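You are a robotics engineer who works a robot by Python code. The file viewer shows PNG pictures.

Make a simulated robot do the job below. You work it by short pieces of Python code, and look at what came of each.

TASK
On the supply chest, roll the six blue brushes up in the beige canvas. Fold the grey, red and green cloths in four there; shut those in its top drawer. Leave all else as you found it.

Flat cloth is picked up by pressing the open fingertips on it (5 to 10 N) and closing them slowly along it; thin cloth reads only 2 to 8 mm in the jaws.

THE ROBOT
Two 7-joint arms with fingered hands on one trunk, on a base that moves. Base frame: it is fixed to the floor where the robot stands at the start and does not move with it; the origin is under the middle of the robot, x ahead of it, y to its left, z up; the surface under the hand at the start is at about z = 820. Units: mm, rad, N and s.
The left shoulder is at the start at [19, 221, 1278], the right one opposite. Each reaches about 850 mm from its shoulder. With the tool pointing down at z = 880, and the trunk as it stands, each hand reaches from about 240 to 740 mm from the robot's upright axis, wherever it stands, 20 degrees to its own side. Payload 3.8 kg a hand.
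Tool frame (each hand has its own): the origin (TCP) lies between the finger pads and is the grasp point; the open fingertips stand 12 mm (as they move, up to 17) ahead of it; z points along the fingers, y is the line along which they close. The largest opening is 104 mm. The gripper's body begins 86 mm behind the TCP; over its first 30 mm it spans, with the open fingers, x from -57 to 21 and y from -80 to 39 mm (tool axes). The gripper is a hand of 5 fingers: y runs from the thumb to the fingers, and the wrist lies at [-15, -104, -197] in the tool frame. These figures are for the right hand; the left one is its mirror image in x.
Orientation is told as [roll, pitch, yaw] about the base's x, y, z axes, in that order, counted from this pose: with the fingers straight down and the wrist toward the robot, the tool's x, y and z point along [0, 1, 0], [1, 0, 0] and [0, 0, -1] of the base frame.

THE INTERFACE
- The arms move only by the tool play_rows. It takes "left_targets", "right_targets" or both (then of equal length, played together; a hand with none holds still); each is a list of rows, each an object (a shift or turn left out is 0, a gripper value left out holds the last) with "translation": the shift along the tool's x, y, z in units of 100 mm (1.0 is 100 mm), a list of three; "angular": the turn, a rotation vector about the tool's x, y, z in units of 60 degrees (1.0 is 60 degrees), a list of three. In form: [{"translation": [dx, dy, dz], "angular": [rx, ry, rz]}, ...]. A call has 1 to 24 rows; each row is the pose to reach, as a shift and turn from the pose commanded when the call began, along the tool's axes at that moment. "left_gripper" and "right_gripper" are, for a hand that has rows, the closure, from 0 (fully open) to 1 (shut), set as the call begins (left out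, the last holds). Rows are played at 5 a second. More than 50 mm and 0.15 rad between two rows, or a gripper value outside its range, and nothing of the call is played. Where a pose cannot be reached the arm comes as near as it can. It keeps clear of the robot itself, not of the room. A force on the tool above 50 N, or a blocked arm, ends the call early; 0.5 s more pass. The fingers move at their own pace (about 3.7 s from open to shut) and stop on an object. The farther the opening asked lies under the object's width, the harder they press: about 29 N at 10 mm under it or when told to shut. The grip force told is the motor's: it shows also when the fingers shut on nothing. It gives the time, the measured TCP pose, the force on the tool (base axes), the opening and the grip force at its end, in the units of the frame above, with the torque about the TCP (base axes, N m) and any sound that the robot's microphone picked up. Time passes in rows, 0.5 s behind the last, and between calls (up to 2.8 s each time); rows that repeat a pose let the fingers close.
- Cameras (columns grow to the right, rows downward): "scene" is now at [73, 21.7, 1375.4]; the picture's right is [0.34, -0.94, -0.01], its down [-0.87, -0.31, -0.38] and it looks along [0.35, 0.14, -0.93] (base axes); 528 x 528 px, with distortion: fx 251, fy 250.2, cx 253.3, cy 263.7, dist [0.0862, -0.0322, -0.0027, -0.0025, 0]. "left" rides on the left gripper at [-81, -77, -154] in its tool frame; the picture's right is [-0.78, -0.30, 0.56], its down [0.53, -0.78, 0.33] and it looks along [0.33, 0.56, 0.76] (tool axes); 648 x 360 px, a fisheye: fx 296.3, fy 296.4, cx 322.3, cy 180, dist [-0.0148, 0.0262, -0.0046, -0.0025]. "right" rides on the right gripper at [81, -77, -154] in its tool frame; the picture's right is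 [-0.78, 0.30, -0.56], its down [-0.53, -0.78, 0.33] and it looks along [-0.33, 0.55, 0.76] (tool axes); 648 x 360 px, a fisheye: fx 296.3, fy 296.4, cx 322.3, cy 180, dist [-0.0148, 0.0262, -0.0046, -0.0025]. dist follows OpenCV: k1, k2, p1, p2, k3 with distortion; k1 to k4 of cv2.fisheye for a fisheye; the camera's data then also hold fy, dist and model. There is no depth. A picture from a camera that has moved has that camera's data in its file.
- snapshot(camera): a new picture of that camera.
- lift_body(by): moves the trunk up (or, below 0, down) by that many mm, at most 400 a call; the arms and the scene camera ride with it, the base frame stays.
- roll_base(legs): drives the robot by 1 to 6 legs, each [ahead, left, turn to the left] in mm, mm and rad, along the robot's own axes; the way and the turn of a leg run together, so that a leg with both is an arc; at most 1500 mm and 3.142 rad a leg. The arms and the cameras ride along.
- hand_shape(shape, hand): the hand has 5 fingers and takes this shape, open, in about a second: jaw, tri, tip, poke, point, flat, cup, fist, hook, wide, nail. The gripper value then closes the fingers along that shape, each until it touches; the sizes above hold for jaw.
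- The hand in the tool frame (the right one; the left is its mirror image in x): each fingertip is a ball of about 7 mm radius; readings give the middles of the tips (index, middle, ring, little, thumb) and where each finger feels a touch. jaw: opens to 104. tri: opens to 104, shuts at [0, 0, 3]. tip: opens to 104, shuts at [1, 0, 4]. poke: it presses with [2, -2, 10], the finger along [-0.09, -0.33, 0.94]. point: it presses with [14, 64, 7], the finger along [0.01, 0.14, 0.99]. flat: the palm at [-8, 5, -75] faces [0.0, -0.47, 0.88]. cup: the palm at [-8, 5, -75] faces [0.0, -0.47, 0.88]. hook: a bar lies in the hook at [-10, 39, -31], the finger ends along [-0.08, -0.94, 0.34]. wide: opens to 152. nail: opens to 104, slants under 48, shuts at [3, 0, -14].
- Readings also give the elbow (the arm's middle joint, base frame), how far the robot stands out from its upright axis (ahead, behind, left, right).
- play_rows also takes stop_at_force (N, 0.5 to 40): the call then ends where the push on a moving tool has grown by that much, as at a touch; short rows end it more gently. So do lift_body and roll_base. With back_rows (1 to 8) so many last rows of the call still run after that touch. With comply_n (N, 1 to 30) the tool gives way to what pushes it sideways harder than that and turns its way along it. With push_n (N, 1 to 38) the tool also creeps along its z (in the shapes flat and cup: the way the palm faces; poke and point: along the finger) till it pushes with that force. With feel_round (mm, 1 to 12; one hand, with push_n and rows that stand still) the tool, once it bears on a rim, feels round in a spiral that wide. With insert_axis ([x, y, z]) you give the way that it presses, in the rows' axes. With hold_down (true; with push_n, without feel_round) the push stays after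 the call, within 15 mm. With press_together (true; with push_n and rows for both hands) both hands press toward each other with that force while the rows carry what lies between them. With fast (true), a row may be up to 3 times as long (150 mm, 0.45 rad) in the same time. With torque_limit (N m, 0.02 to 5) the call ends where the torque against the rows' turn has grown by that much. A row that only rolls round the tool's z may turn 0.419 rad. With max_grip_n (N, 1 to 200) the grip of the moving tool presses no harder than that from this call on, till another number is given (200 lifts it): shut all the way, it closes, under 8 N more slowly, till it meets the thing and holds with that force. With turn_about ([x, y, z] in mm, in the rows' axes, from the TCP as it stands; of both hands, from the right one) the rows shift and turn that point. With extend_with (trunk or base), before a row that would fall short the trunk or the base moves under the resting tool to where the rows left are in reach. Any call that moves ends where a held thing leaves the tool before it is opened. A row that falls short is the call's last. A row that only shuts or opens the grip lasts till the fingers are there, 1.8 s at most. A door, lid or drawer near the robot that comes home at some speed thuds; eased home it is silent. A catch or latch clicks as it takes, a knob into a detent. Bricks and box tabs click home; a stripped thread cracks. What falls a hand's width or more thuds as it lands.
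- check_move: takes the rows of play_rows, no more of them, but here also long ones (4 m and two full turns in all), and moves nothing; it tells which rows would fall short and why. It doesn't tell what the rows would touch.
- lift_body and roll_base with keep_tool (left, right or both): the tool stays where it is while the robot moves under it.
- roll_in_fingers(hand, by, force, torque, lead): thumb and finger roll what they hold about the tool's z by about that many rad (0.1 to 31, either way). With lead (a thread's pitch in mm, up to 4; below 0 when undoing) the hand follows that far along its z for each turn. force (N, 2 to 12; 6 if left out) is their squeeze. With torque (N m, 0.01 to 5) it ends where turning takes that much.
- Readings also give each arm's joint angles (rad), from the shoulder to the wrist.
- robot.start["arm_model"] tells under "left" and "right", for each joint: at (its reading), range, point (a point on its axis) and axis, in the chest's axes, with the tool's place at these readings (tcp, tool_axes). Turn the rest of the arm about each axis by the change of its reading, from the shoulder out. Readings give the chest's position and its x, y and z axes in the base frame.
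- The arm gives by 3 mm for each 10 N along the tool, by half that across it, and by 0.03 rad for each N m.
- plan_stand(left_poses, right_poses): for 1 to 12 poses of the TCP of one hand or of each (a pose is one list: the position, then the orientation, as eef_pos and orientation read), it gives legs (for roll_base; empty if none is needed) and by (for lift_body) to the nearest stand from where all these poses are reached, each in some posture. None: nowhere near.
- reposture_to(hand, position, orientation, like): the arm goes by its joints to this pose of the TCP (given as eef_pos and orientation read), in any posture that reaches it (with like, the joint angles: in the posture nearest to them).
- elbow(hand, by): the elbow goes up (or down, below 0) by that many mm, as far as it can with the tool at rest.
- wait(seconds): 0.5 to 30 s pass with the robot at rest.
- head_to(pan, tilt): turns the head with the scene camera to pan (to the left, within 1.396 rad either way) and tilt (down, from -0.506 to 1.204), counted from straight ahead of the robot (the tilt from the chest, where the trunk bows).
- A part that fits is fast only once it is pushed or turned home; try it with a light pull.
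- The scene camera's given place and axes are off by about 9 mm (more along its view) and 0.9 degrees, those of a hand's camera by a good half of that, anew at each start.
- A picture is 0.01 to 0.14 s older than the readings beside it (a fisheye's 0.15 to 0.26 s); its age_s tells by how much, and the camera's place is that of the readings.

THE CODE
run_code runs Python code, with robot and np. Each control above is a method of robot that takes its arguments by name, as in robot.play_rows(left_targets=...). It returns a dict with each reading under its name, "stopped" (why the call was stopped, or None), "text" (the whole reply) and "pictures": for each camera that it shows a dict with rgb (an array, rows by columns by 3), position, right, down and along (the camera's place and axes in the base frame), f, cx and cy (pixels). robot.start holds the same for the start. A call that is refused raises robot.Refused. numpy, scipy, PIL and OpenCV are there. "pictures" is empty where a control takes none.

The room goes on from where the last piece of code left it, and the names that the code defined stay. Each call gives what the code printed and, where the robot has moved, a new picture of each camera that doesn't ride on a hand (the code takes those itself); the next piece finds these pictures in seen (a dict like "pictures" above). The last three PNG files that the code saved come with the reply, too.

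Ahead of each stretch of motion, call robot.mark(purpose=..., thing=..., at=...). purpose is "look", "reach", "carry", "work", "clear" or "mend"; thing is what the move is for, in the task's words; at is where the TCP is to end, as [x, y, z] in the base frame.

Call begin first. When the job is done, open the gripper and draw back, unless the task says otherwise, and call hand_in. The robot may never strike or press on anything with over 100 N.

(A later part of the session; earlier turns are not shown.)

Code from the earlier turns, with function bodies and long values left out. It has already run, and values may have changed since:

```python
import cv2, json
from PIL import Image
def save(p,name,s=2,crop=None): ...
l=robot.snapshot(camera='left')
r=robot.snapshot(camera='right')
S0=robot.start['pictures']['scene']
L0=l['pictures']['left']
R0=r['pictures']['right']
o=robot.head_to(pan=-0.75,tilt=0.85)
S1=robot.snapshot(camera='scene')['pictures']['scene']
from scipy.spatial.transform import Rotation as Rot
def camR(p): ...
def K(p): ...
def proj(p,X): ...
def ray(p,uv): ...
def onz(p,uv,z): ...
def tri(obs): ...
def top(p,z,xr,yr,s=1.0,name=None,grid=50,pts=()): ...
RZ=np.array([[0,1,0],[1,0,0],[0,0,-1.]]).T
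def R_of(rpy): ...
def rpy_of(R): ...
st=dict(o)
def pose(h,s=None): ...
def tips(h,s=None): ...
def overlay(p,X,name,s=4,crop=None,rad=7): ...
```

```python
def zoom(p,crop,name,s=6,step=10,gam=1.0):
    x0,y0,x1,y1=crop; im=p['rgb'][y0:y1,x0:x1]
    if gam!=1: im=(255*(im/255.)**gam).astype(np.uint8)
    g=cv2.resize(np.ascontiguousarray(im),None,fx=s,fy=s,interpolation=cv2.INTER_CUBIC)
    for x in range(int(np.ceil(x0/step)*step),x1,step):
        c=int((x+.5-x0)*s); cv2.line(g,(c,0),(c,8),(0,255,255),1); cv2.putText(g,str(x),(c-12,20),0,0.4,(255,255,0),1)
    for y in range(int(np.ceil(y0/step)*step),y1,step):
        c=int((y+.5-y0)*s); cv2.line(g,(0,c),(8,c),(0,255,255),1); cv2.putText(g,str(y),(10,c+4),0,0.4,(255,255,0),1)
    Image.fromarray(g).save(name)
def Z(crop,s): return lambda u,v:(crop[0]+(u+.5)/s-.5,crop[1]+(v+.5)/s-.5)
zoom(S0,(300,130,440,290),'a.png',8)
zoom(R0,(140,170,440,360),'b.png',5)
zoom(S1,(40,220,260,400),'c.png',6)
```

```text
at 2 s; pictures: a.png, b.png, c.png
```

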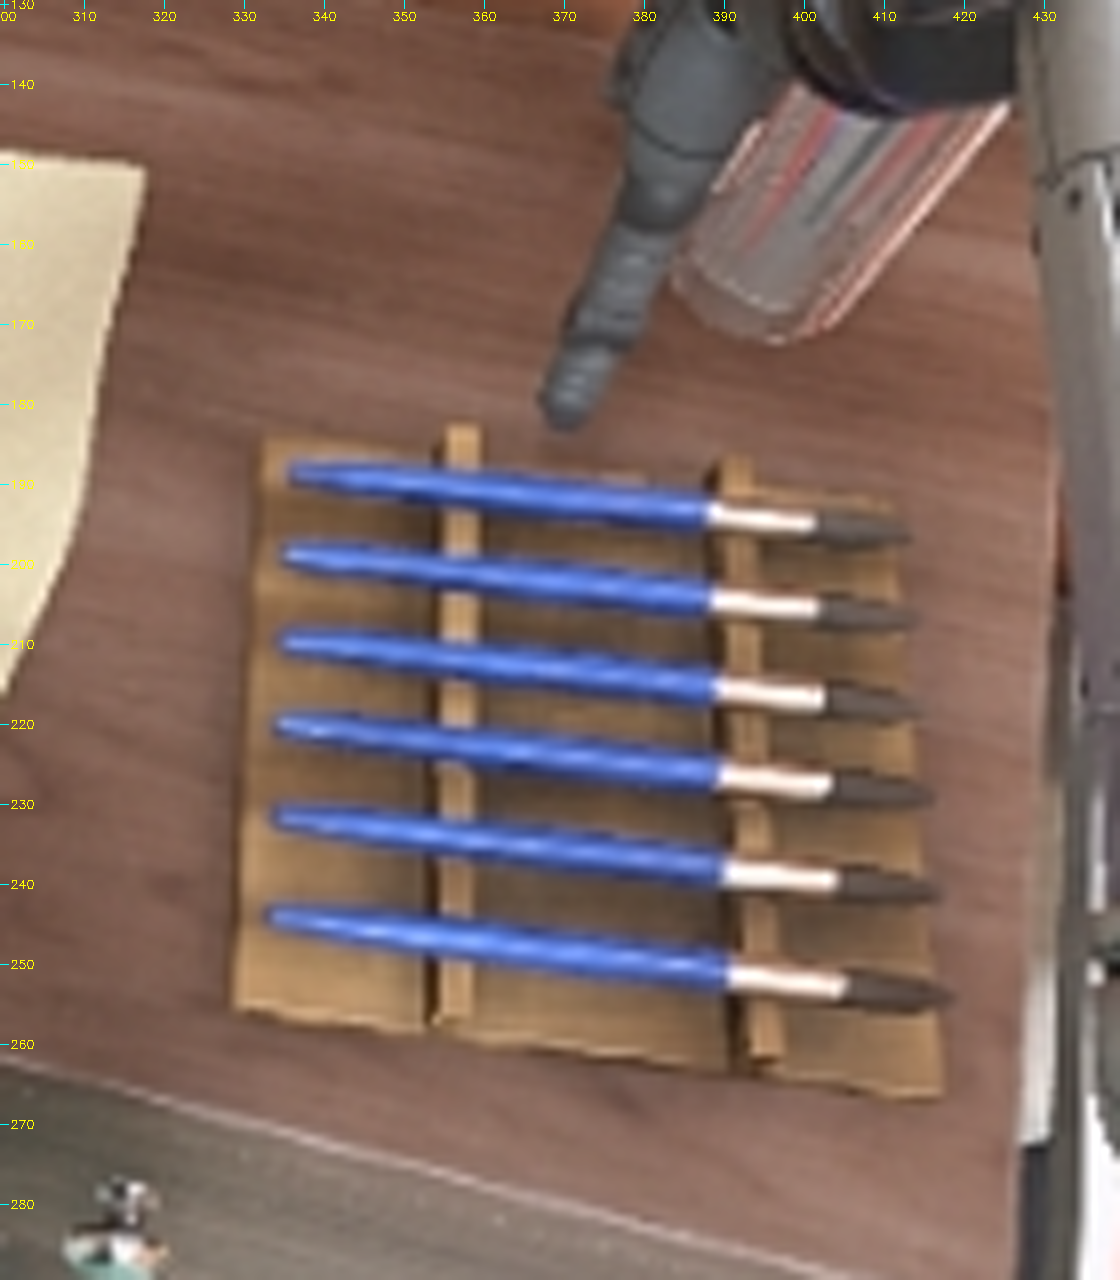

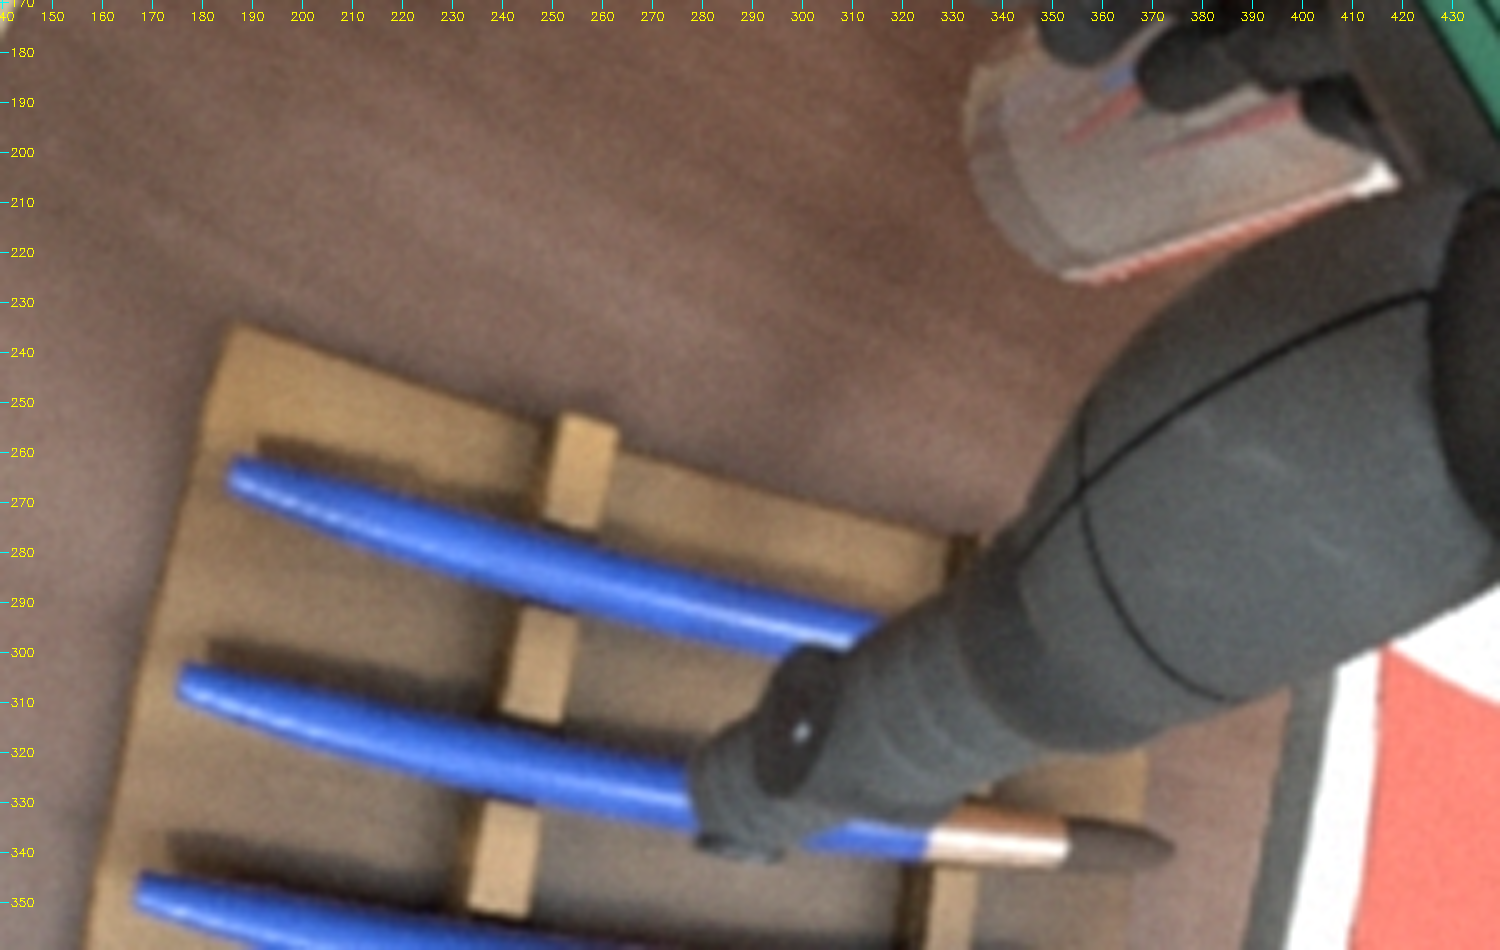

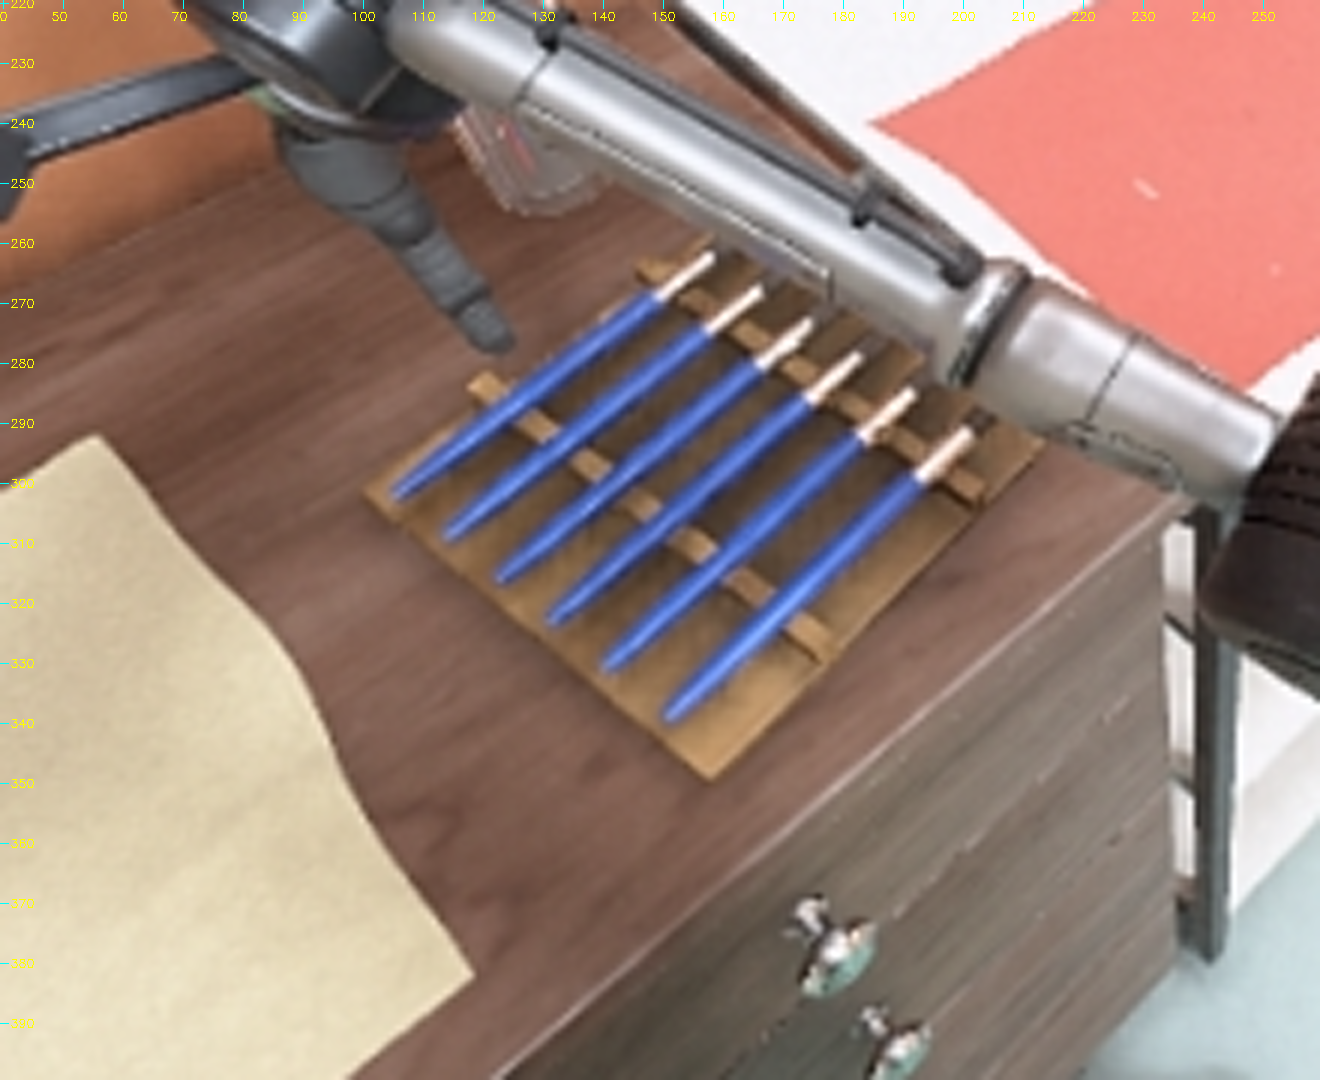

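```python
from scipy.optimize import least_squares
CAL={'scene':np.zeros(6),'right':np.zeros(6),'left':np.zeros(6)}
def corr(p,cam,c=None):
    c=CAL[cam] if c is None else c
    R=camR(p); R2=Rot.from_rotvec(c[:3]).as_matrix()@R
    q=dict(p); q['right'],q['down'],q['along']=R2; q['position']=np.array(p['position'])+c[3:]@R
    return q
VIEWS={'S0':(S0,'scene'),'S1':(S1,'scene'),'R0':(R0,'right'),'L0':(L0,'left')}
OBS=[];KN=[];ZP={}
def ob(v,name,uv,sig=0.7): OBS.append((v,name,np.array(uv,float),sig))
a=Z((300,130),8);b=Z((140,170),5);c=Z((40,220),6)
for i,(u,w) in enumerate(zip([(289,472),(284,553),(280,641),(275,723),(272,816),(268,914)],[(391,496),(444,538),(496,580),(547,624),(603,671),(665,720)])):
    ob('S0','h%d'%i,a(*u)); ob('S1','h%d'%i,c(*w))
for i,(u,w) in enumerate(zip([(709,514),(712,600),(716,689),(720,775),(724,873),(728,973)],[(656,294),(708,329),(758,364),(808,399),(862,438),(920,477)])):
    ob('S0','f%d'%i,a(*u)); ob('S1','f%d'%i,c(*w))
for i,(u,w) in enumerate(zip([(816,525),(819,610),(824,699),(832,785),(838,883),(846,988)],[(714,256),(762,290),(812,323),(861,357),(913,393),(972,433)])):
    ob('S0','g%d'%i,a(*u)); ob('S1','g%d'%i,c(*w))
ob('R0','h0',b(230,475));ob('R0','h1',b(180,680));ob('R0','h2',b(137,890));ob('R0','f1',b(929,833));ob('R0','g1',b(1068,841))
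ob('S0','rackFL',a(262,434));ob('S1','rackFL',c(363,487));ob('R0','rackFL',b(232,320))
ob('S0','rackNL',a(233,1005));ob('S1','rackNL',c(710,780))
ob('S0','barF',a(464,424));ob('S1','barF',c(478,378));ob('R0','barF',b(590,419))
ob('S0','cFR',a(147,171));ob('S1','cFR',c(97,434));ob('R0','cFR',(182.8,105.8))
d=Z((150,110),5)
ob('S0','cNR',d(711,685));ob('S1','cNR',c(476,975))
ob('S0','cFL',d(367,87));ob('L0','cFL',(212.2,37.2),1.2)
ob('S0','gFR',d(304,196));ob('L0','gFR',(212.2,60),1.2)
ob('S0','k1',d(824,885),1);ob('S1','k1',c(838,960),1);ob('L0','k1',(553.5,25),1.5)
ob('S0','k2',d(768,958),1);ob('S1','k2',c(902,1053),1);ob('L0','k2',(549,103.5),1.5)
ob('S0','redFL',(30+1318/3,30+523/3),3);ob('S1','redFL',c(870,122));ob('R0','redFL',b(1385,645))
OBS=[o_ for o_ in OBS if not(o_[0]=='S0' and o_[1]=='redFL')]
ZP.update(cFR=821,cNR=821,cFL=821,gFR=821)
s0=robot.start
e=Z((230,110),5); t=tips('right',s0)
for k,u in zip((1,2),[(622,325),(721,375)]): KN.append(('R0',t[k],np.array(e(*u)),1.0))
KN.append(('R0',t[0],np.array(e(540,262)),1.5))
KN.append(('S0',t[4],np.array(a(566,404)),1.0)); KN.append(('S1',t[4],np.array(c(492,333)),1.0))
e=Z((200,110),5); t=tips('left',s0)
for k,u in zip((0,1,2),[(560,230),(477,293),(378,341)]): KN.append(('L0',t[k],np.array(e(*u)),1.2))
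PTS={}
def BA(verbose=True,vs=1.5):
    names=sorted(set(o_[1] for o_ in OBS)); cams=list(CAL); vn=list(VIEWS)
    for n in names:
        if n not in PTS:
            v,_,uv,_=[o_ for o_ in OBS if o_[1]==n][0]; PTS[n]=onz(VIEWS[v][0],uv,830)[0]
    x0=np.r_[np.concatenate([CAL[k] for k in cams]),np.zeros(3*len(vn)),np.concatenate([PTS[n] for n in names])]
    def un(x):
        C={k:x[6*i:6*i+6] for i,k in enumerate(cams)}; V={}
        for i,k in enumerate(vn):
            q=corr(VIEWS[k][0],VIEWS[k][1],C[VIEWS[k][1]]); q['position']=q['position']+x[18+3*i:21+3*i]; V[k]=q
        return C,V,dict(zip(names,x[18+3*len(vn):].reshape(-1,3)))
    def res(x):
        C,V,P=un(x); r=[]
        for k in vn:
            oo=[o_ for o_ in OBS if o_[0]==k]
            if oo: r.append(((proj(V[k],[P[o_[1]] for o_ in oo])-np.array([o_[2] for o_ in oo]))/np.array([[o_[3]] for o_ in oo])).ravel())
        for v,X,uv,sg in KN: r.append((proj(V[v] if VIEWS[v][1]=='scene' else corr(VIEWS[v][0],VIEWS[v][1],C[VIEWS[v][1]]),X)[0]-uv)/sg)
        for k in cams: r.append(C[k]/(np.array([.009]*3+[4,4,7]) if k=='scene' else np.array([.006]*3+[2.5,2.5,4])))
        r.append(x[18:18+3*len(vn)]/vs)
        r.append(np.array([(P[n][2]-z)/2 for n,z in ZP.items()]))
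        return np.nan_to_num(np.concatenate(r),nan=50)
    s=least_squares(res,x0,loss='soft_l1',x_scale='jac'); C,V,P=un(s.x); CAL.update(C); PTS.update(P)
    if verbose:
        print('cost',s.cost,len(s.fun)); 
        for k in C: print(k,np.round(C[k][:3],4),np.round(C[k][3:],1))
        for n in names: print(n,np.round(P[n],1), [ (o_[0],np.round(proj(V[o_[0]],P[n])[0]-o_[2],1).tolist()) for o_ in OBS if o_[1]==n and np.abs(proj(V[o_[0]],P[n])[0]-o_[2]).max()>1.2])
np.set_printoptions(suppress=True,precision=3,linewidth=160)
BA()
```

```text
cost 10.649582737964186 182
scene [ 0.005 -0.012  0.014] [1.8 1.3 2.7]
right [ 0.    -0.001 -0.002] [-1.1  0.   4.1]
left [ 0.015 -0.    -0.001] [-2.8  3.2  1.5]
barF [576.5 -84.  842.3] []
cFL [657.9 323.7 821.4] []
cFR [666.9  39.4 821.4] []
cNR [357.2  20.6 821.1] []
f0 [ 566.5 -161.7  845.2] []
f1 [ 534.7 -168.4  845.2] []
f2 [ 505.1 -175.2  843.2] []
f3 [ 475.2 -181.3  843.4] []
f4 [ 441.4 -186.8  845.7] []
f5 [ 412.9 -195.3  840.2] []
g0 [ 566.4 -190.6  850.8] []
g1 [ 541.8 -199.1  844.8] []
g2 [ 506.6 -203.3  848.6] []
g3 [ 473.7 -207.7  853.5] []
g4 [ 441.3 -213.   855.3] []
g5 [ 408.8 -219.9  854.9] []
gFR [569.9 325.5 821.3] []
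h0 [540.4 -36.1 844.3] []
h1 [509.8 -42.4 843.5] []
h2 [478.6 -48.8 843.4] []
h3 [446.6 -54.1 846.8] []
h4 [413.  -60.2 850.4] []
h5 [383.3 -67.5 846.5] []
k1 [313.6 -70.9 723.8] []
k2 [315.6 -73.5 552.7] []
rackFL [564.4 -26.7 829.2] []
rackNL [363.4 -68.5 824.6] []
redFL [ 617.1 -300.8  824.7] []
at 2 s; pictures: none, as the robot has not moved
```

```python
from scipy.spatial.transform import Slerp
from scipy.interpolate import PchipInterpolator
def upd(o):
    st.update({k:v for k,v in o.items() if k not in('pictures',)}); return o
def show(o,hs=('left','right')):
    print('t',o.get('clock'),'stopped:',o.get('stopped'))
    for h in hs:
        print(' ',h,o[h+'_eef_pos'],o[h+'_orientation'],'F',o[h+'_force'],'w',o[h+'_width'],'ff',o[h+'_finger_force'])
    known=set(robot.start.keys())
    for k,v in o.items():
        if k not in known: print('  *',k,v)
def RR(r): 
    r=np.array(r,float); return r if r.shape==(3,3) else R_of(r)
def curve(P0,R0,wps):
    Ps=[np.array(P0,float)];Rs=[R0]
    for w in wps:
        Ps.append(np.array(w[0],float)); Rs.append(Rs[-1] if w[1] is None else RR(w[1]))
    d=[max(np.linalg.norm(Ps[i+1]-Ps[i]),300*Rot.from_matrix(Rs[i].T@Rs[i+1]).magnitude(),0.01) for i in range(len(Ps)-1)]
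    return np.array(Ps),Rs,np.array(d)
def mkposes(H,step=40,n=None,ease=True):
    C={h:curve(*pose(h),w) for h,w in H.items()}
    d=np.max([c[2] for c in C.values()],axis=0); u=np.r_[0,np.cumsum(d)]
    N=n or max(1,int(np.ceil(u[-1]/step*(1.25 if ease else 1))))
    while True:
        t=np.arange(1,N+1)/N
        if ease and N>3:
            tt=np.linspace(0,1,401); v=np.minimum(1,np.minimum(0.35+tt/0.25,0.25+(1-tt)/0.3)); cs=np.r_[0,np.cumsum((v[1:]+v[:-1])/2)]; t=np.interp(t,tt,cs/cs[-1])
        out={}; ok=True
        for h,(Ps,Rs,_) in C.items():
            f=PchipInterpolator(u,Ps) if len(u)>2 else (lambda s,Ps=Ps:Ps[0]+np.outer(s/u[-1],Ps[1]-Ps[0]))
            s=np.clip(t*u[-1],0,u[-1]); P=f(s); R=Slerp(u,Rot.from_matrix(Rs))(s).as_matrix()
            out[h]=list(zip(P,R)); Pp=np.r_[Ps[:1],P]; Rp=np.r_[[Rs[0]],R]
            if np.linalg.norm(np.diff(Pp,axis=0),axis=1).max()>49 or max(Rot.from_matrix(Rp[i].T@Rp[i+1]).magnitude() for i in range(N))>0.147: ok=False
        if ok: return out
        N+=1
def torows(h,poses,base=None):
    P0,R0=base or pose(h)
    return [{'translation':(R0.T@(P-P0)/100).tolist(),'angular':(Rot.from_matrix(R0.T@R).as_rotvec()/(np.pi/3)).tolist()} for P,R in poses]
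def play(PO,g=None,quiet=False,**kw):
    N=len(next(iter(PO.values()))); k=int(np.ceil(N/24)); m=int(np.ceil(N/k)); base={h:pose(h) for h in PO}
    for i in range(0,N,m):
        a={h+'_targets':torows(h,PO[h][i:i+m],base[h]) for h in PO}
        if g is not None and i==0:
            for h in PO:
                gv=g.get(h) if isinstance(g,dict) else g
                if gv is not None: a[h+'_gripper']=float(gv)
        o=upd(robot.play_rows(**a,**kw)); base={h:PO[h][min(i+m,N)-1] for h in PO}
        if o['stopped']: break
    if not quiet: show(o,tuple(PO))
    return o
def go(l=None,r=None,g=None,step=40,n=None,hold=0,ease=True,quiet=False,**kw):
    H={h:w for h,w in (('left',l),('right',r)) if w is not None}
    PO=mkposes(H,step,n,ease)
    for h in PO: PO[h]+= [PO[h][-1]]*hold
    return play(PO,g,quiet,**kw)
def chk(l=None,r=None):
    a={h+'_targets':torows(h,[(np.array(p,float),RR(q)) for p,q in w]) for h,w in (('left',l),('right',r)) if w is not None}
    t=robot.check_move(**a)['text']; print(t); return t
def still(hs,n,g=None,quiet=False,**kw):
    return play({h:[pose(h)]*n for h in hs},g,quiet,**kw)
def G(w): return float(np.clip(1-w/104,0,1))
def snap(cam): return corr(robot.snapshot(camera=cam)['pictures'][cam],cam)
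def raw(cam): return robot.snapshot(camera=cam)['pictures'][cam]
BY=0.204; bdir=np.array([np.sin(BY),-np.cos(BY),0]); bn=np.array([np.cos(BY),np.sin(BY),0])
BH=[np.array([540.4,-36.1,844])-32.0*i*bn for i in range(6)]
print(np.array(BH))
GP=[b_+88*bdir for b_ in BH]; print(np.array(GP))
robot.mark(purpose='reach',thing='blue brush',at=(GP[5]+[0,0,40]).tolist())
upd(robot.head_to(pan=0.15,tilt=1.15))
o=upd(robot.hand_shape(shape='tri',hand='right')); print(o['right_fingertips'])
o=go(r=[(GP[5]+[0,0,40],[0,0,BY])],g=G(20),n=13)
print(o['right_fingertips'])
R1=raw('right');S2=raw('scene');L1=raw('left'); st1=dict(st)
overlay(corr(R1,'right'),np.r_[tips('right'),BH,GP],'a.png',2.4)
zoom(S2,(230,130,480,330),'b.png',5)
```

```text
[[540.4   -36.1   844.   ]
 [509.064 -42.583 844.   ]
 [477.727 -49.066 844.   ]
 [446.391 -55.548 844.   ]
 [415.054 -62.031 844.   ]
 [383.718 -68.514 844.   ]]
[[ 558.228 -122.275  844.   ]
 [ 526.891 -128.758  844.   ]
 [ 495.555 -135.241  844.   ]
 [ 464.218 -141.724  844.   ]
 [ 432.882 -148.207  844.   ]
 [ 401.545 -154.689  844.   ]]
[[7.7, 57.9, 2.7], [-8.5, 59.4, 3.6], [-25.0, -6.7, -52.7], [-37.7, -9.7, -57.2], [0.1, -60.9, 1.7]]
t 7.2 stopped: None
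  right [400.9, -154.6, 884.5] [0.002, -0.002, 0.204] F [0.0, 0.0, 0.0] w 20.0 ff 0.0
  * right joints allow a turn about the tool's z of [1.745, -3.84]
[[8.9, 16.9, 4.1], [-9.2, 17.1, 3.6], [-24.8, -6.5, -54.8], [-37.4, -7.3, -60.7], [0.3, -18.1, 2.6]]
at 7 s; pictures: scene, a.png, b.png
```

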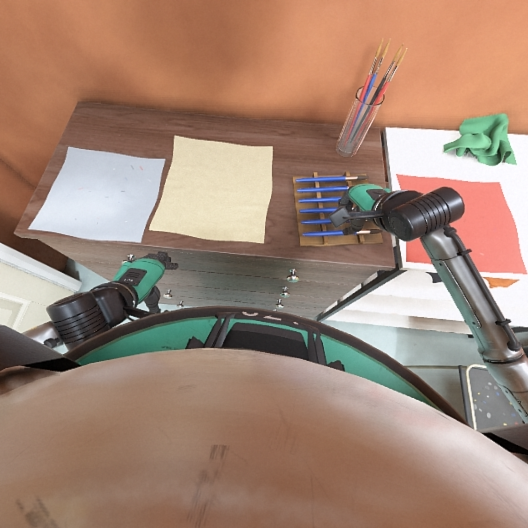

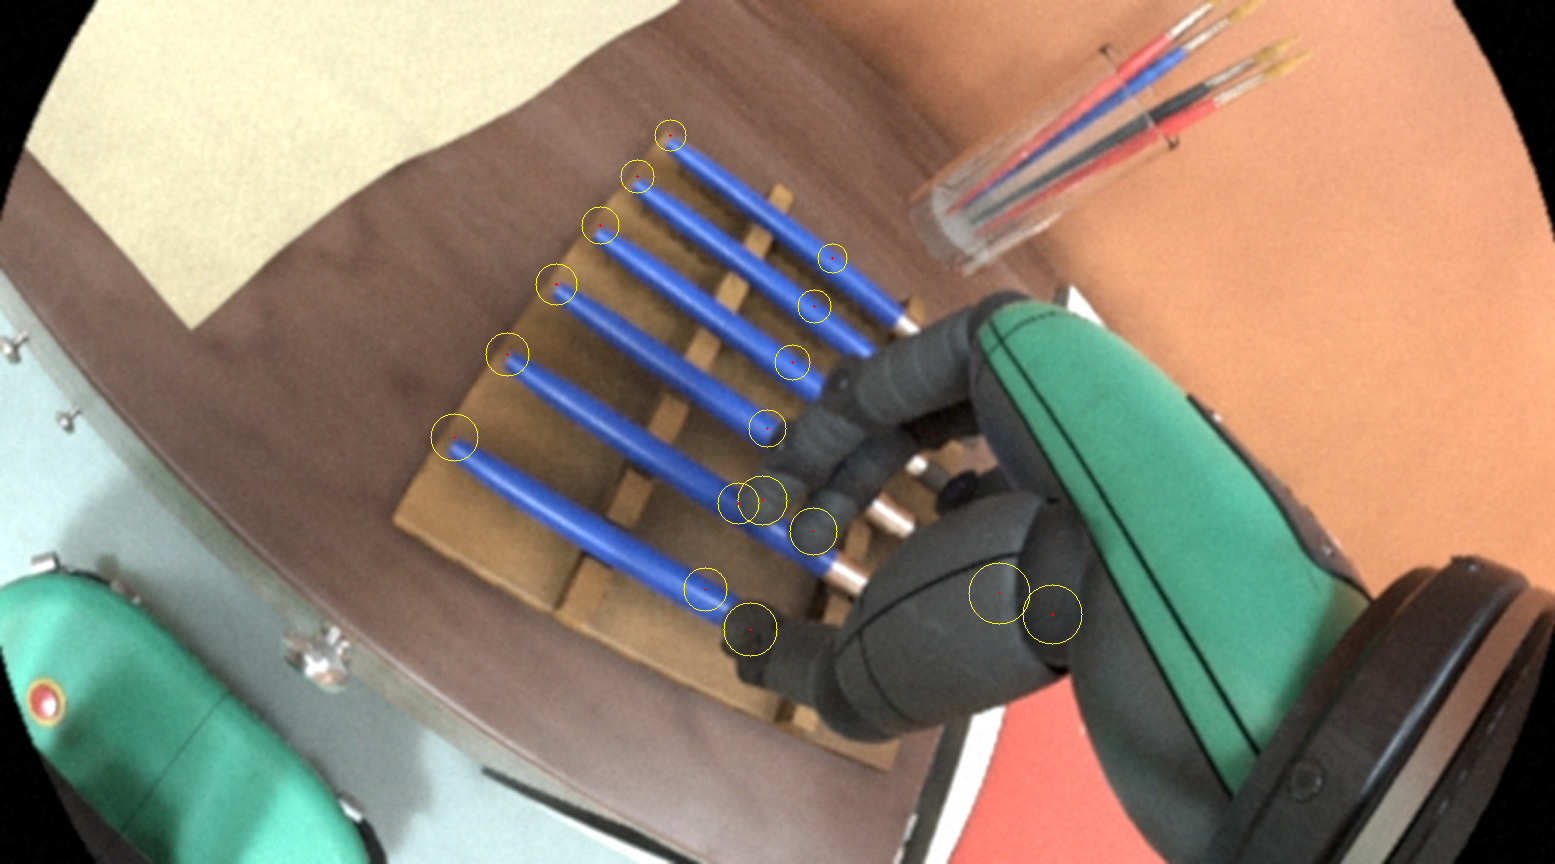

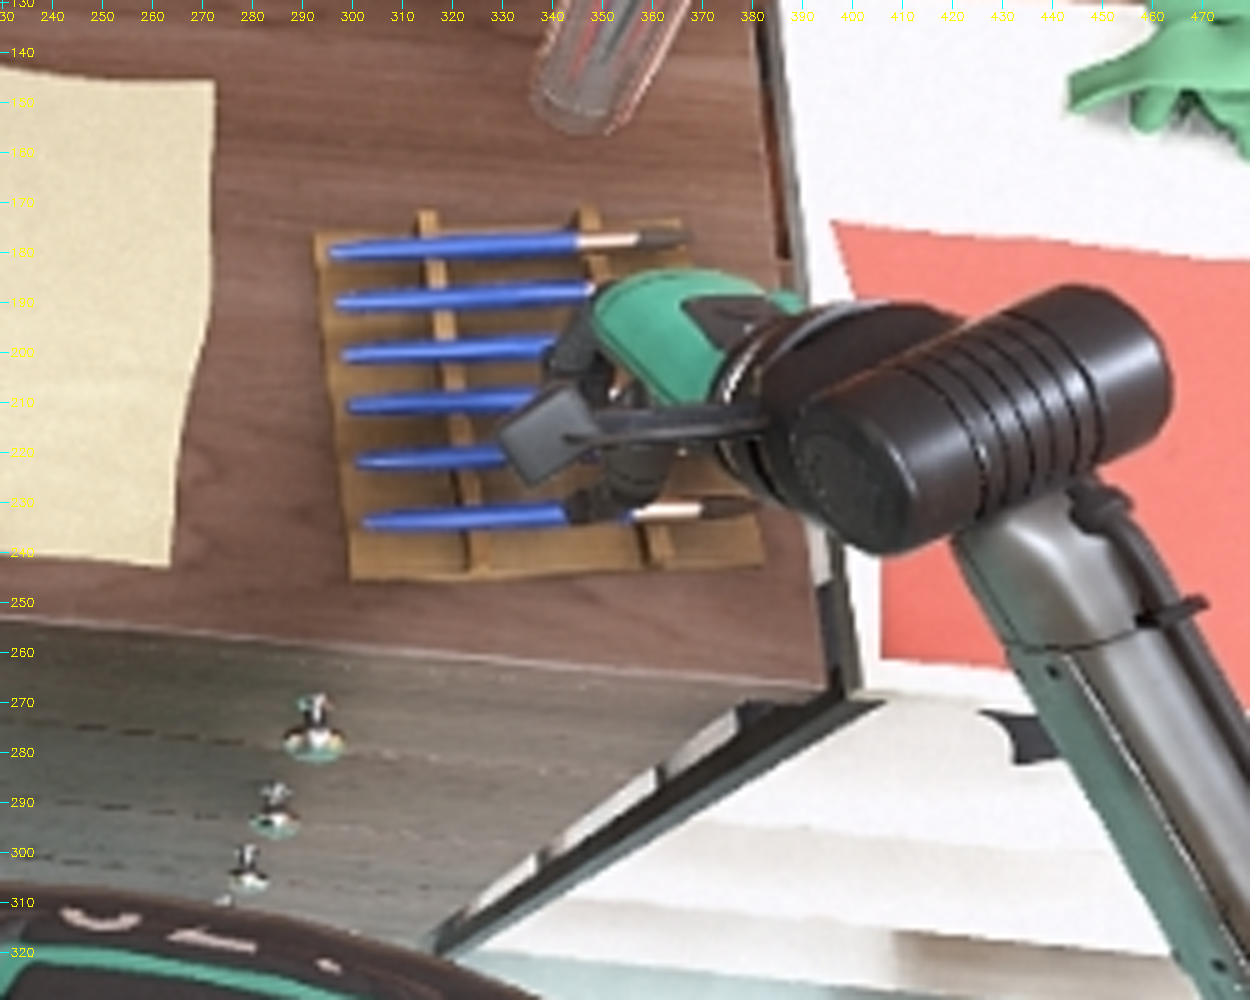

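```python
VIEWS['R1']=(R1,'right');VIEWS['S2']=(S2,'scene')
a=Z((0,0),2.4); b=Z((230,130),5)
for i,(u,w) in enumerate(zip([(670,141),(637,182),(599,231),(557,289),(508,359),(452,443)],[(329,251),(335,301),(342,355),(347,405),(355,461),(362,522)])):
    ob('R1','h%d'%i,a(*u),1.0); ob('S2','h%d'%i,b(*w))
ob('R1','f0',a(899,321),1);ob('R1','f3',a(877,504),1.5);ob('R1','f4',a(834,567),1);ob('R1','g2',a(922,468),1.5);ob('R1','g3',a(911,527),1)
ob('S2','f0',b(578,241));ob('S2','g0',b(638,240));ob('S2','f5',b(634,512));ob('S2','g5',b(701,510))
ob('R1','cNR',a(191,330),1);ob('S2','cNR',b(171,568));ob('S2','cFR',b(215,82))
ob('R1','rackNL',a(393,517),1);ob('S2','rackNL',b(351,577));ob('S2','rackFL',b(315,233));ob('R1','barF',a(786,187),1);ob('S2','barF',b(428,210))
ob('R1','rackNR',a(891,770),1);ob('S2','rackNR',b(765,564));ob('S0','rackNR',Z((300,130),8)(945,1096))
ob('S2','k1',b(315,750),1);ob('S2','k2',b(274,826),1);ob('S2','redFL',b(831,219))
t=tips('right',st1); KN.append(('R1',t[1],np.array(a(813,529)),1.0))
BA()
zoom(L1,(330,0,648,200),'a.png',4,20,0.7)
```

```text
cost 20.247717006429397 260
scene [ 0.005 -0.013  0.013] [2.4 1.5 3. ]
right [-0.    -0.003 -0.002] [-1.4  0.2  5.6]
left [ 0.014 -0.001 -0.002] [-2.8  3.4  1. ]
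barF [577.2 -85.  840.8] []
cFL [657.1 322.6 821.5] []
cFR [666.9  38.3 821.2] []
cNR [356.   19.8 821.9] []
f0 [ 571.3 -164.7  838.5] []
f1 [ 535.4 -169.6  843.4] []
f2 [ 505.7 -176.5  841.4] []
f3 [ 448.8 -173.8  877.7] [('S0', [2.4, 0.4]), ('R1', [-0.4, -1.5])]
f4 [ 439.8 -187.   847.6] []
f5 [ 412.9 -196.4  838.7] []
g0 [ 567.3 -192.   848.7] []
g1 [ 542.5 -200.4  843.1] []
g2 [ 511.5 -206.5  841.3] []
g3 [ 480.9 -211.7  843.7] []
g4 [ 441.8 -214.3  853.5] []
g5 [ 409.1 -221.1  853.3] []
gFR [569.2 324.5 821.3] []
h0 [541.1 -37.  842.5] []
h1 [510.5 -43.2 842. ] []
h2 [479.2 -49.6 841.9] []
h3 [450.9 -55.3 839.2] []
h4 [418.  -61.9 841.4] []
h5 [385.2 -68.3 842.2] []
k1 [312.4 -71.6 723.4] [('S2', [-0.0, -1.2])]
k2 [314.2 -73.5 552.9] []
rackFL [565.2 -27.7 827.5] []
rackNL [361.4 -68.8 827.3] []
rackNR [ 402.4 -263.9  825.2] []
redFL [ 617.9 -302.1  823.7] []
at 7 s; pictures: a.png
```

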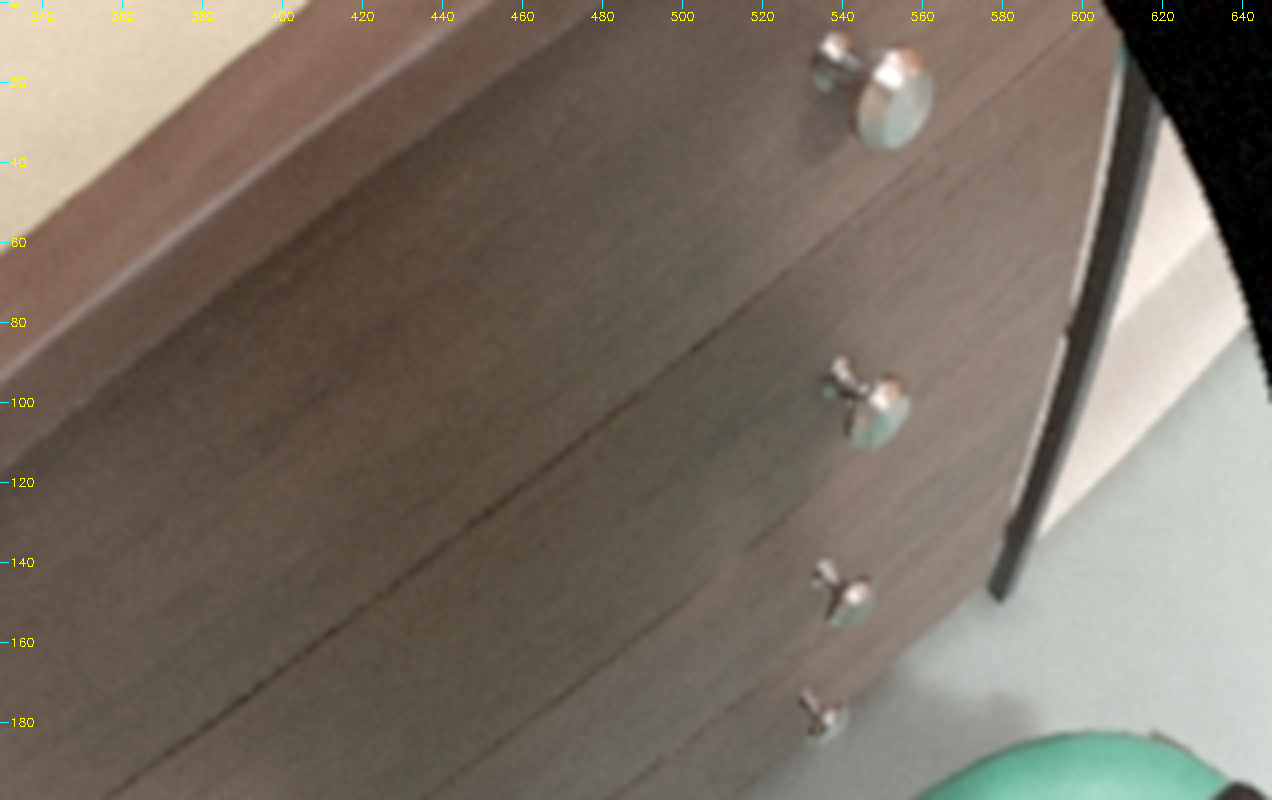

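```python
OBS=[o_ for o_ in OBS if not(o_[0]=='R1' and o_[1]=='f3')]
BH=[np.array(v,float) for v in [(541.1,-37,842),(510.5,-43.2,842),(479.2,-49.6,842),(448.6,-55.6,842),(417.3,-62,842),(385.2,-68.3,842)]]
GP=[b_+92*bdir+[0,0,1] for b_ in BH]
robot.mark(purpose='reach',thing='blue brush',at=GP[5].tolist())
o=go(r=[(GP[5]+[0,0,18],[0,0,BY]),(GP[5],None)],n=6,stop_at_force=4)
R2=snap('right'); overlay(R2,tips('right'),'a.png',4,(170,120,450,330),1)
```

```text
t 9.8 stopped: stopped in row 6 (right hand): the force on the tool changed by as much as was asked; the commanded pose now lies on the row's line, as far along as the tool got
  right [404.2, -158.2, 846.3] [0.002, -0.002, 0.204] F [-0.2, -0.5, 1.1] w 20.9 ff 0.0
  * right_touch [None, [-8.4, 34.1, 2.0], None, None, None]
  * right joints allow a turn about the tool's z of [1.396, -3.665]
  * stopped in row 6 (right hand) the force on the tool changed by as much as was asked; the commanded pose now lies on the row's line, as far along as the tool got
at 10 s; pictures: scene, a.png
```

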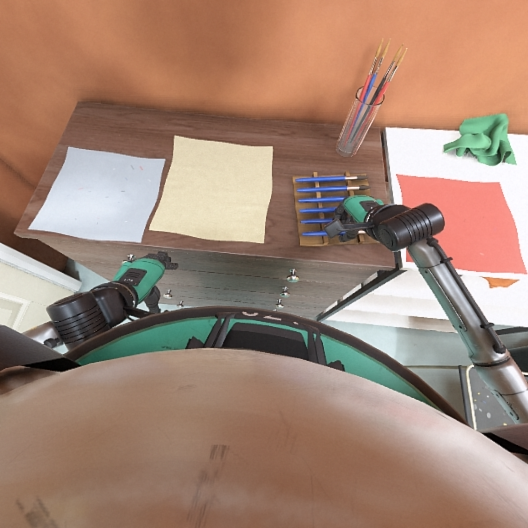

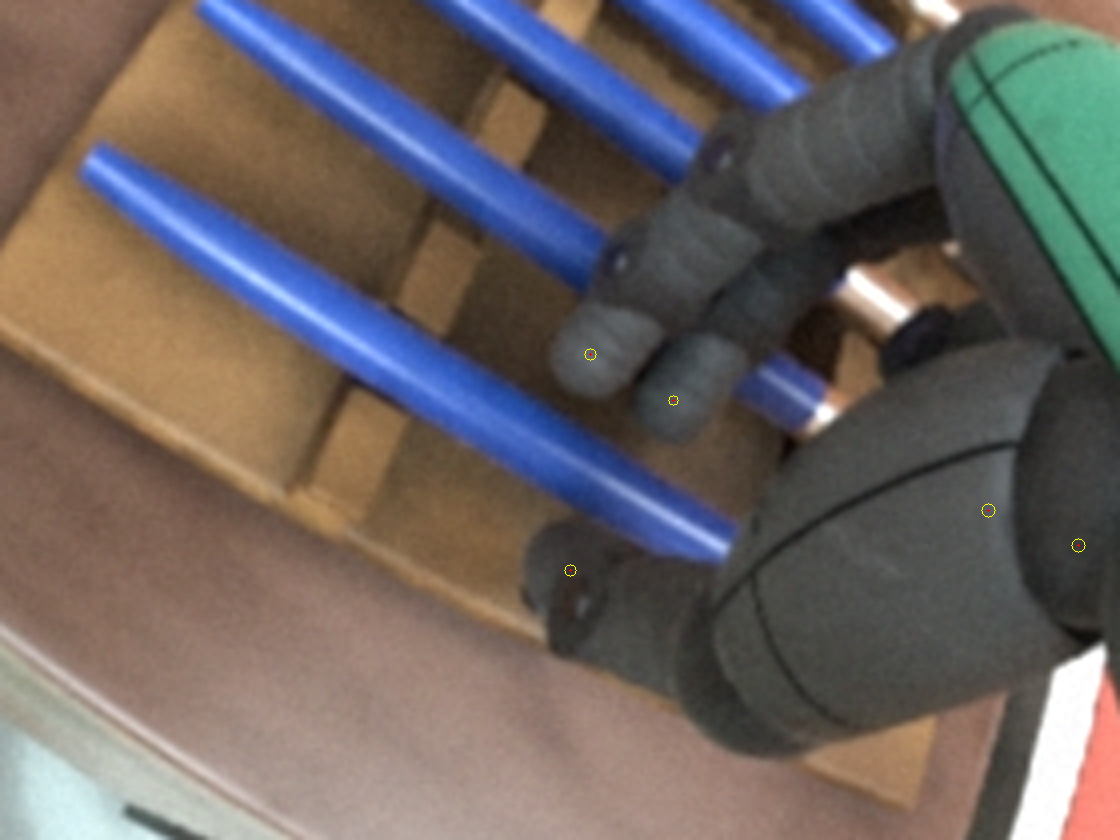

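```python
R2r=raw('right'); VIEWS['R2']=(R2r,'right'); a=Z((170,120),4)
ob('R2','h5',a(88,162));ob('R2','h4',a(203,0),1.5)
t=tips('right'); KN.append(('R2',t[0],np.array(a(592,355)),1.0));KN.append(('R2',t[1],np.array(a(677,402)),1.0))
BA(False); print(CAL['right'],PTS['h5'],PTS['h4'],PTS['rackNL'])
R2=corr(R2r,'right'); P,R=pose('right')
for z in (838,840,842,844):
    print(z,[np.round(R.T@(onz(R2,a(*u),z)[0]-P),1) for u in [(88,162),(400,358),(630,497),(440,170),(785,392)]])
print(st['right_fingertips'])
zoom(raw('right'),(240,130,420,320),'a.png',6,10,0.6)
zoom(raw('left'),(400,0,648,120),'b.png',5,20,0.7)
```

```text
[-0.    -0.003 -0.002 -1.598  0.033  5.551] [384.95  -68.444 841.597] [417.5   -61.957 841.914] [360.984 -68.898 827.513]
838 [array([91.7,  0.3,  8.5]), array([36.6,  0.7,  8.4]), array([-8.6,  0.3,  8.3]), array([43.8, 33.5,  8.5]), array([-33.6,  35.1,   8.3])]
840 [array([91.6, -0.6,  6.5]), array([37.2, -0.2,  6.4]), array([-7.4, -0.6,  6.3]), array([44.3, 32.1,  6.5]), array([-32.1,  33.7,   6.3])]
842 [array([91.4, -1.6,  4.5]), array([37.8, -1.2,  4.4]), array([-6.3, -1.6,  4.3]), array([44.8, 30.7,  4.5]), array([-30.7,  32.3,   4.3])]
844 [array([91.3, -2.5,  2.5]), array([38.3, -2.1,  2.4]), array([-5.1, -2.5,  2.3]), array([45.3, 29.4,  2.4]), array([-29.2,  30.9,   2.3])]
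[[8.9, 16.9, 4.1], [-7.9, 17.2, 2.9], [-24.8, -6.5, -54.8], [-37.4, -7.3, -60.7], [0.3, -18.1, 2.6]]
at 10 s; pictures: a.png, b.png
```

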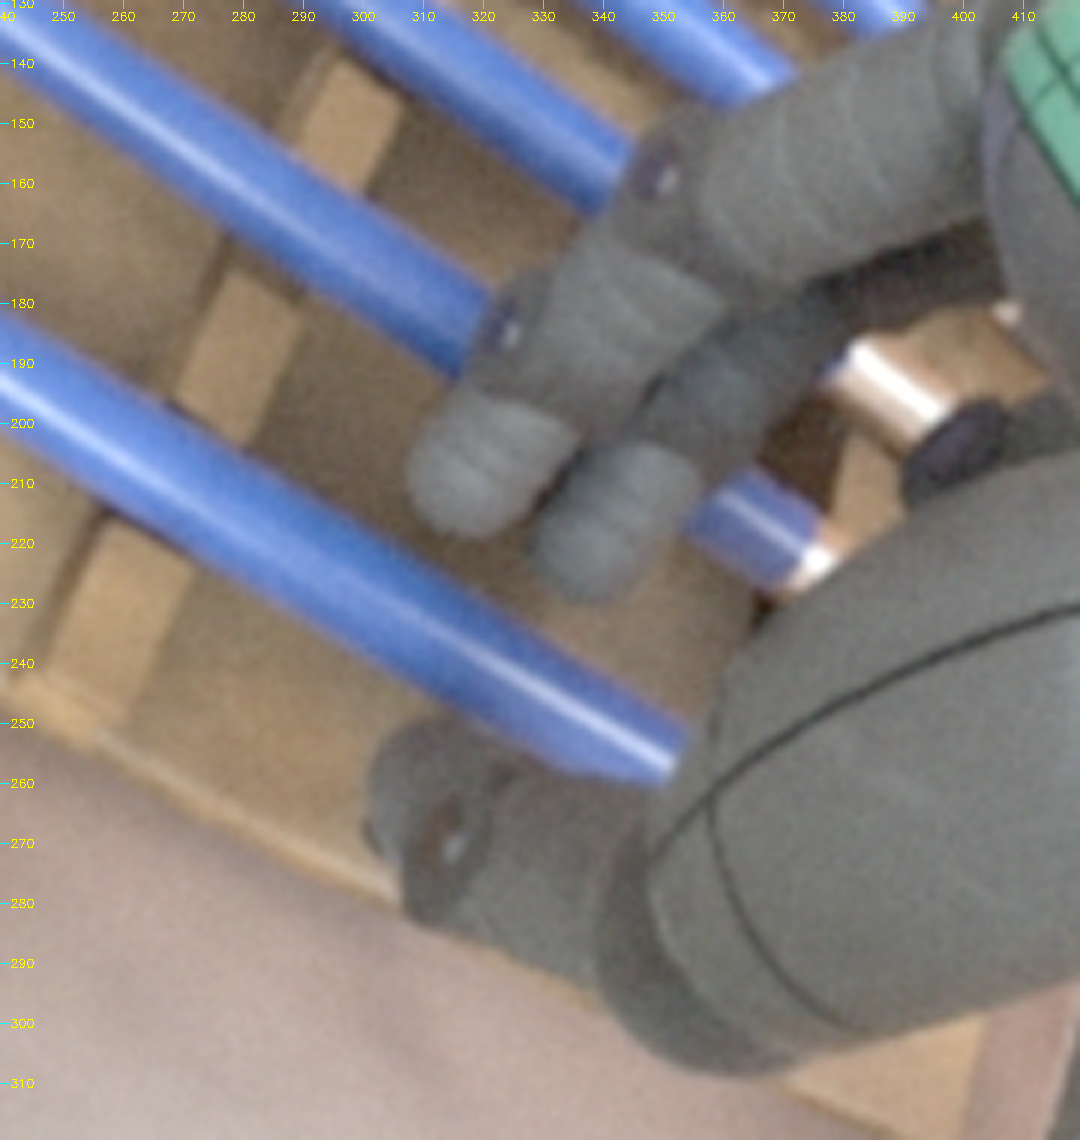

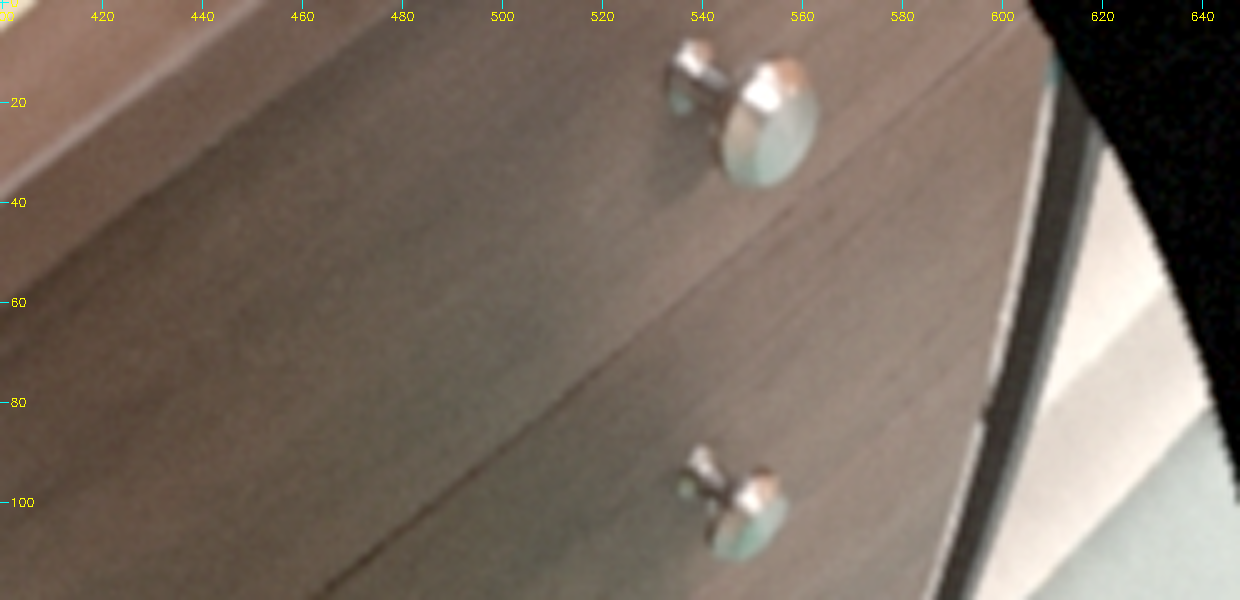

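```python
GP=[b_+92*bdir+[0,0,-2]-1.0*bn for b_ in BH]
robot.mark(purpose='reach',thing='blue brush',at=GP[5].tolist())
o=go(r=[(GP[5],[0,-0.22,BY])],n=4,ease=False,stop_at_force=5)
if not o['stopped']:
    o=still(['right'],3,g=1.0,max_grip_n=10); print(o['right_fingertips'])
zoom(raw('right'),(170,120,450,330),'a.png',4,20,0.7)
```

```text
t 11.2 stopped: None
  right [402.0, -158.7, 841.1] [-0.002, -0.215, 0.203] F [-0.9, -0.8, 2.8] w 20.9 ff 0.1
  * right_touch [None, None, None, None, [4.3, -20.3, 12.1]]
  * right joints allow a turn about the tool's z of [0.698, -4.538]
t 13.1 stopped: None
  right [402.8, -159.5, 840.0] [-0.002, -0.212, 0.203] F [-0.1, -0.1, 0.4] w 7.4 ff 10.2
  * left_mean force [0.0, 0.31, -0.09]
  * right_mean force [-0.12, 0.0, 1.6]
  * right_touch [[7.7, 6.8, 3.6], [-9.1, 5.9, 2.3], None, None, [0.5, -5.6, 4.1]]
  * right joints allow a turn about the tool's z of [0.698, -4.538]
[[8.3, 11.4, 3.6], [-9.3, 11.7, 3.7], [-24.9, -6.2, -64.5], [-35.5, -6.9, -69.1], [0.1, -10.0, 3.0]]
at 13 s; pictures: scene, a.png
```

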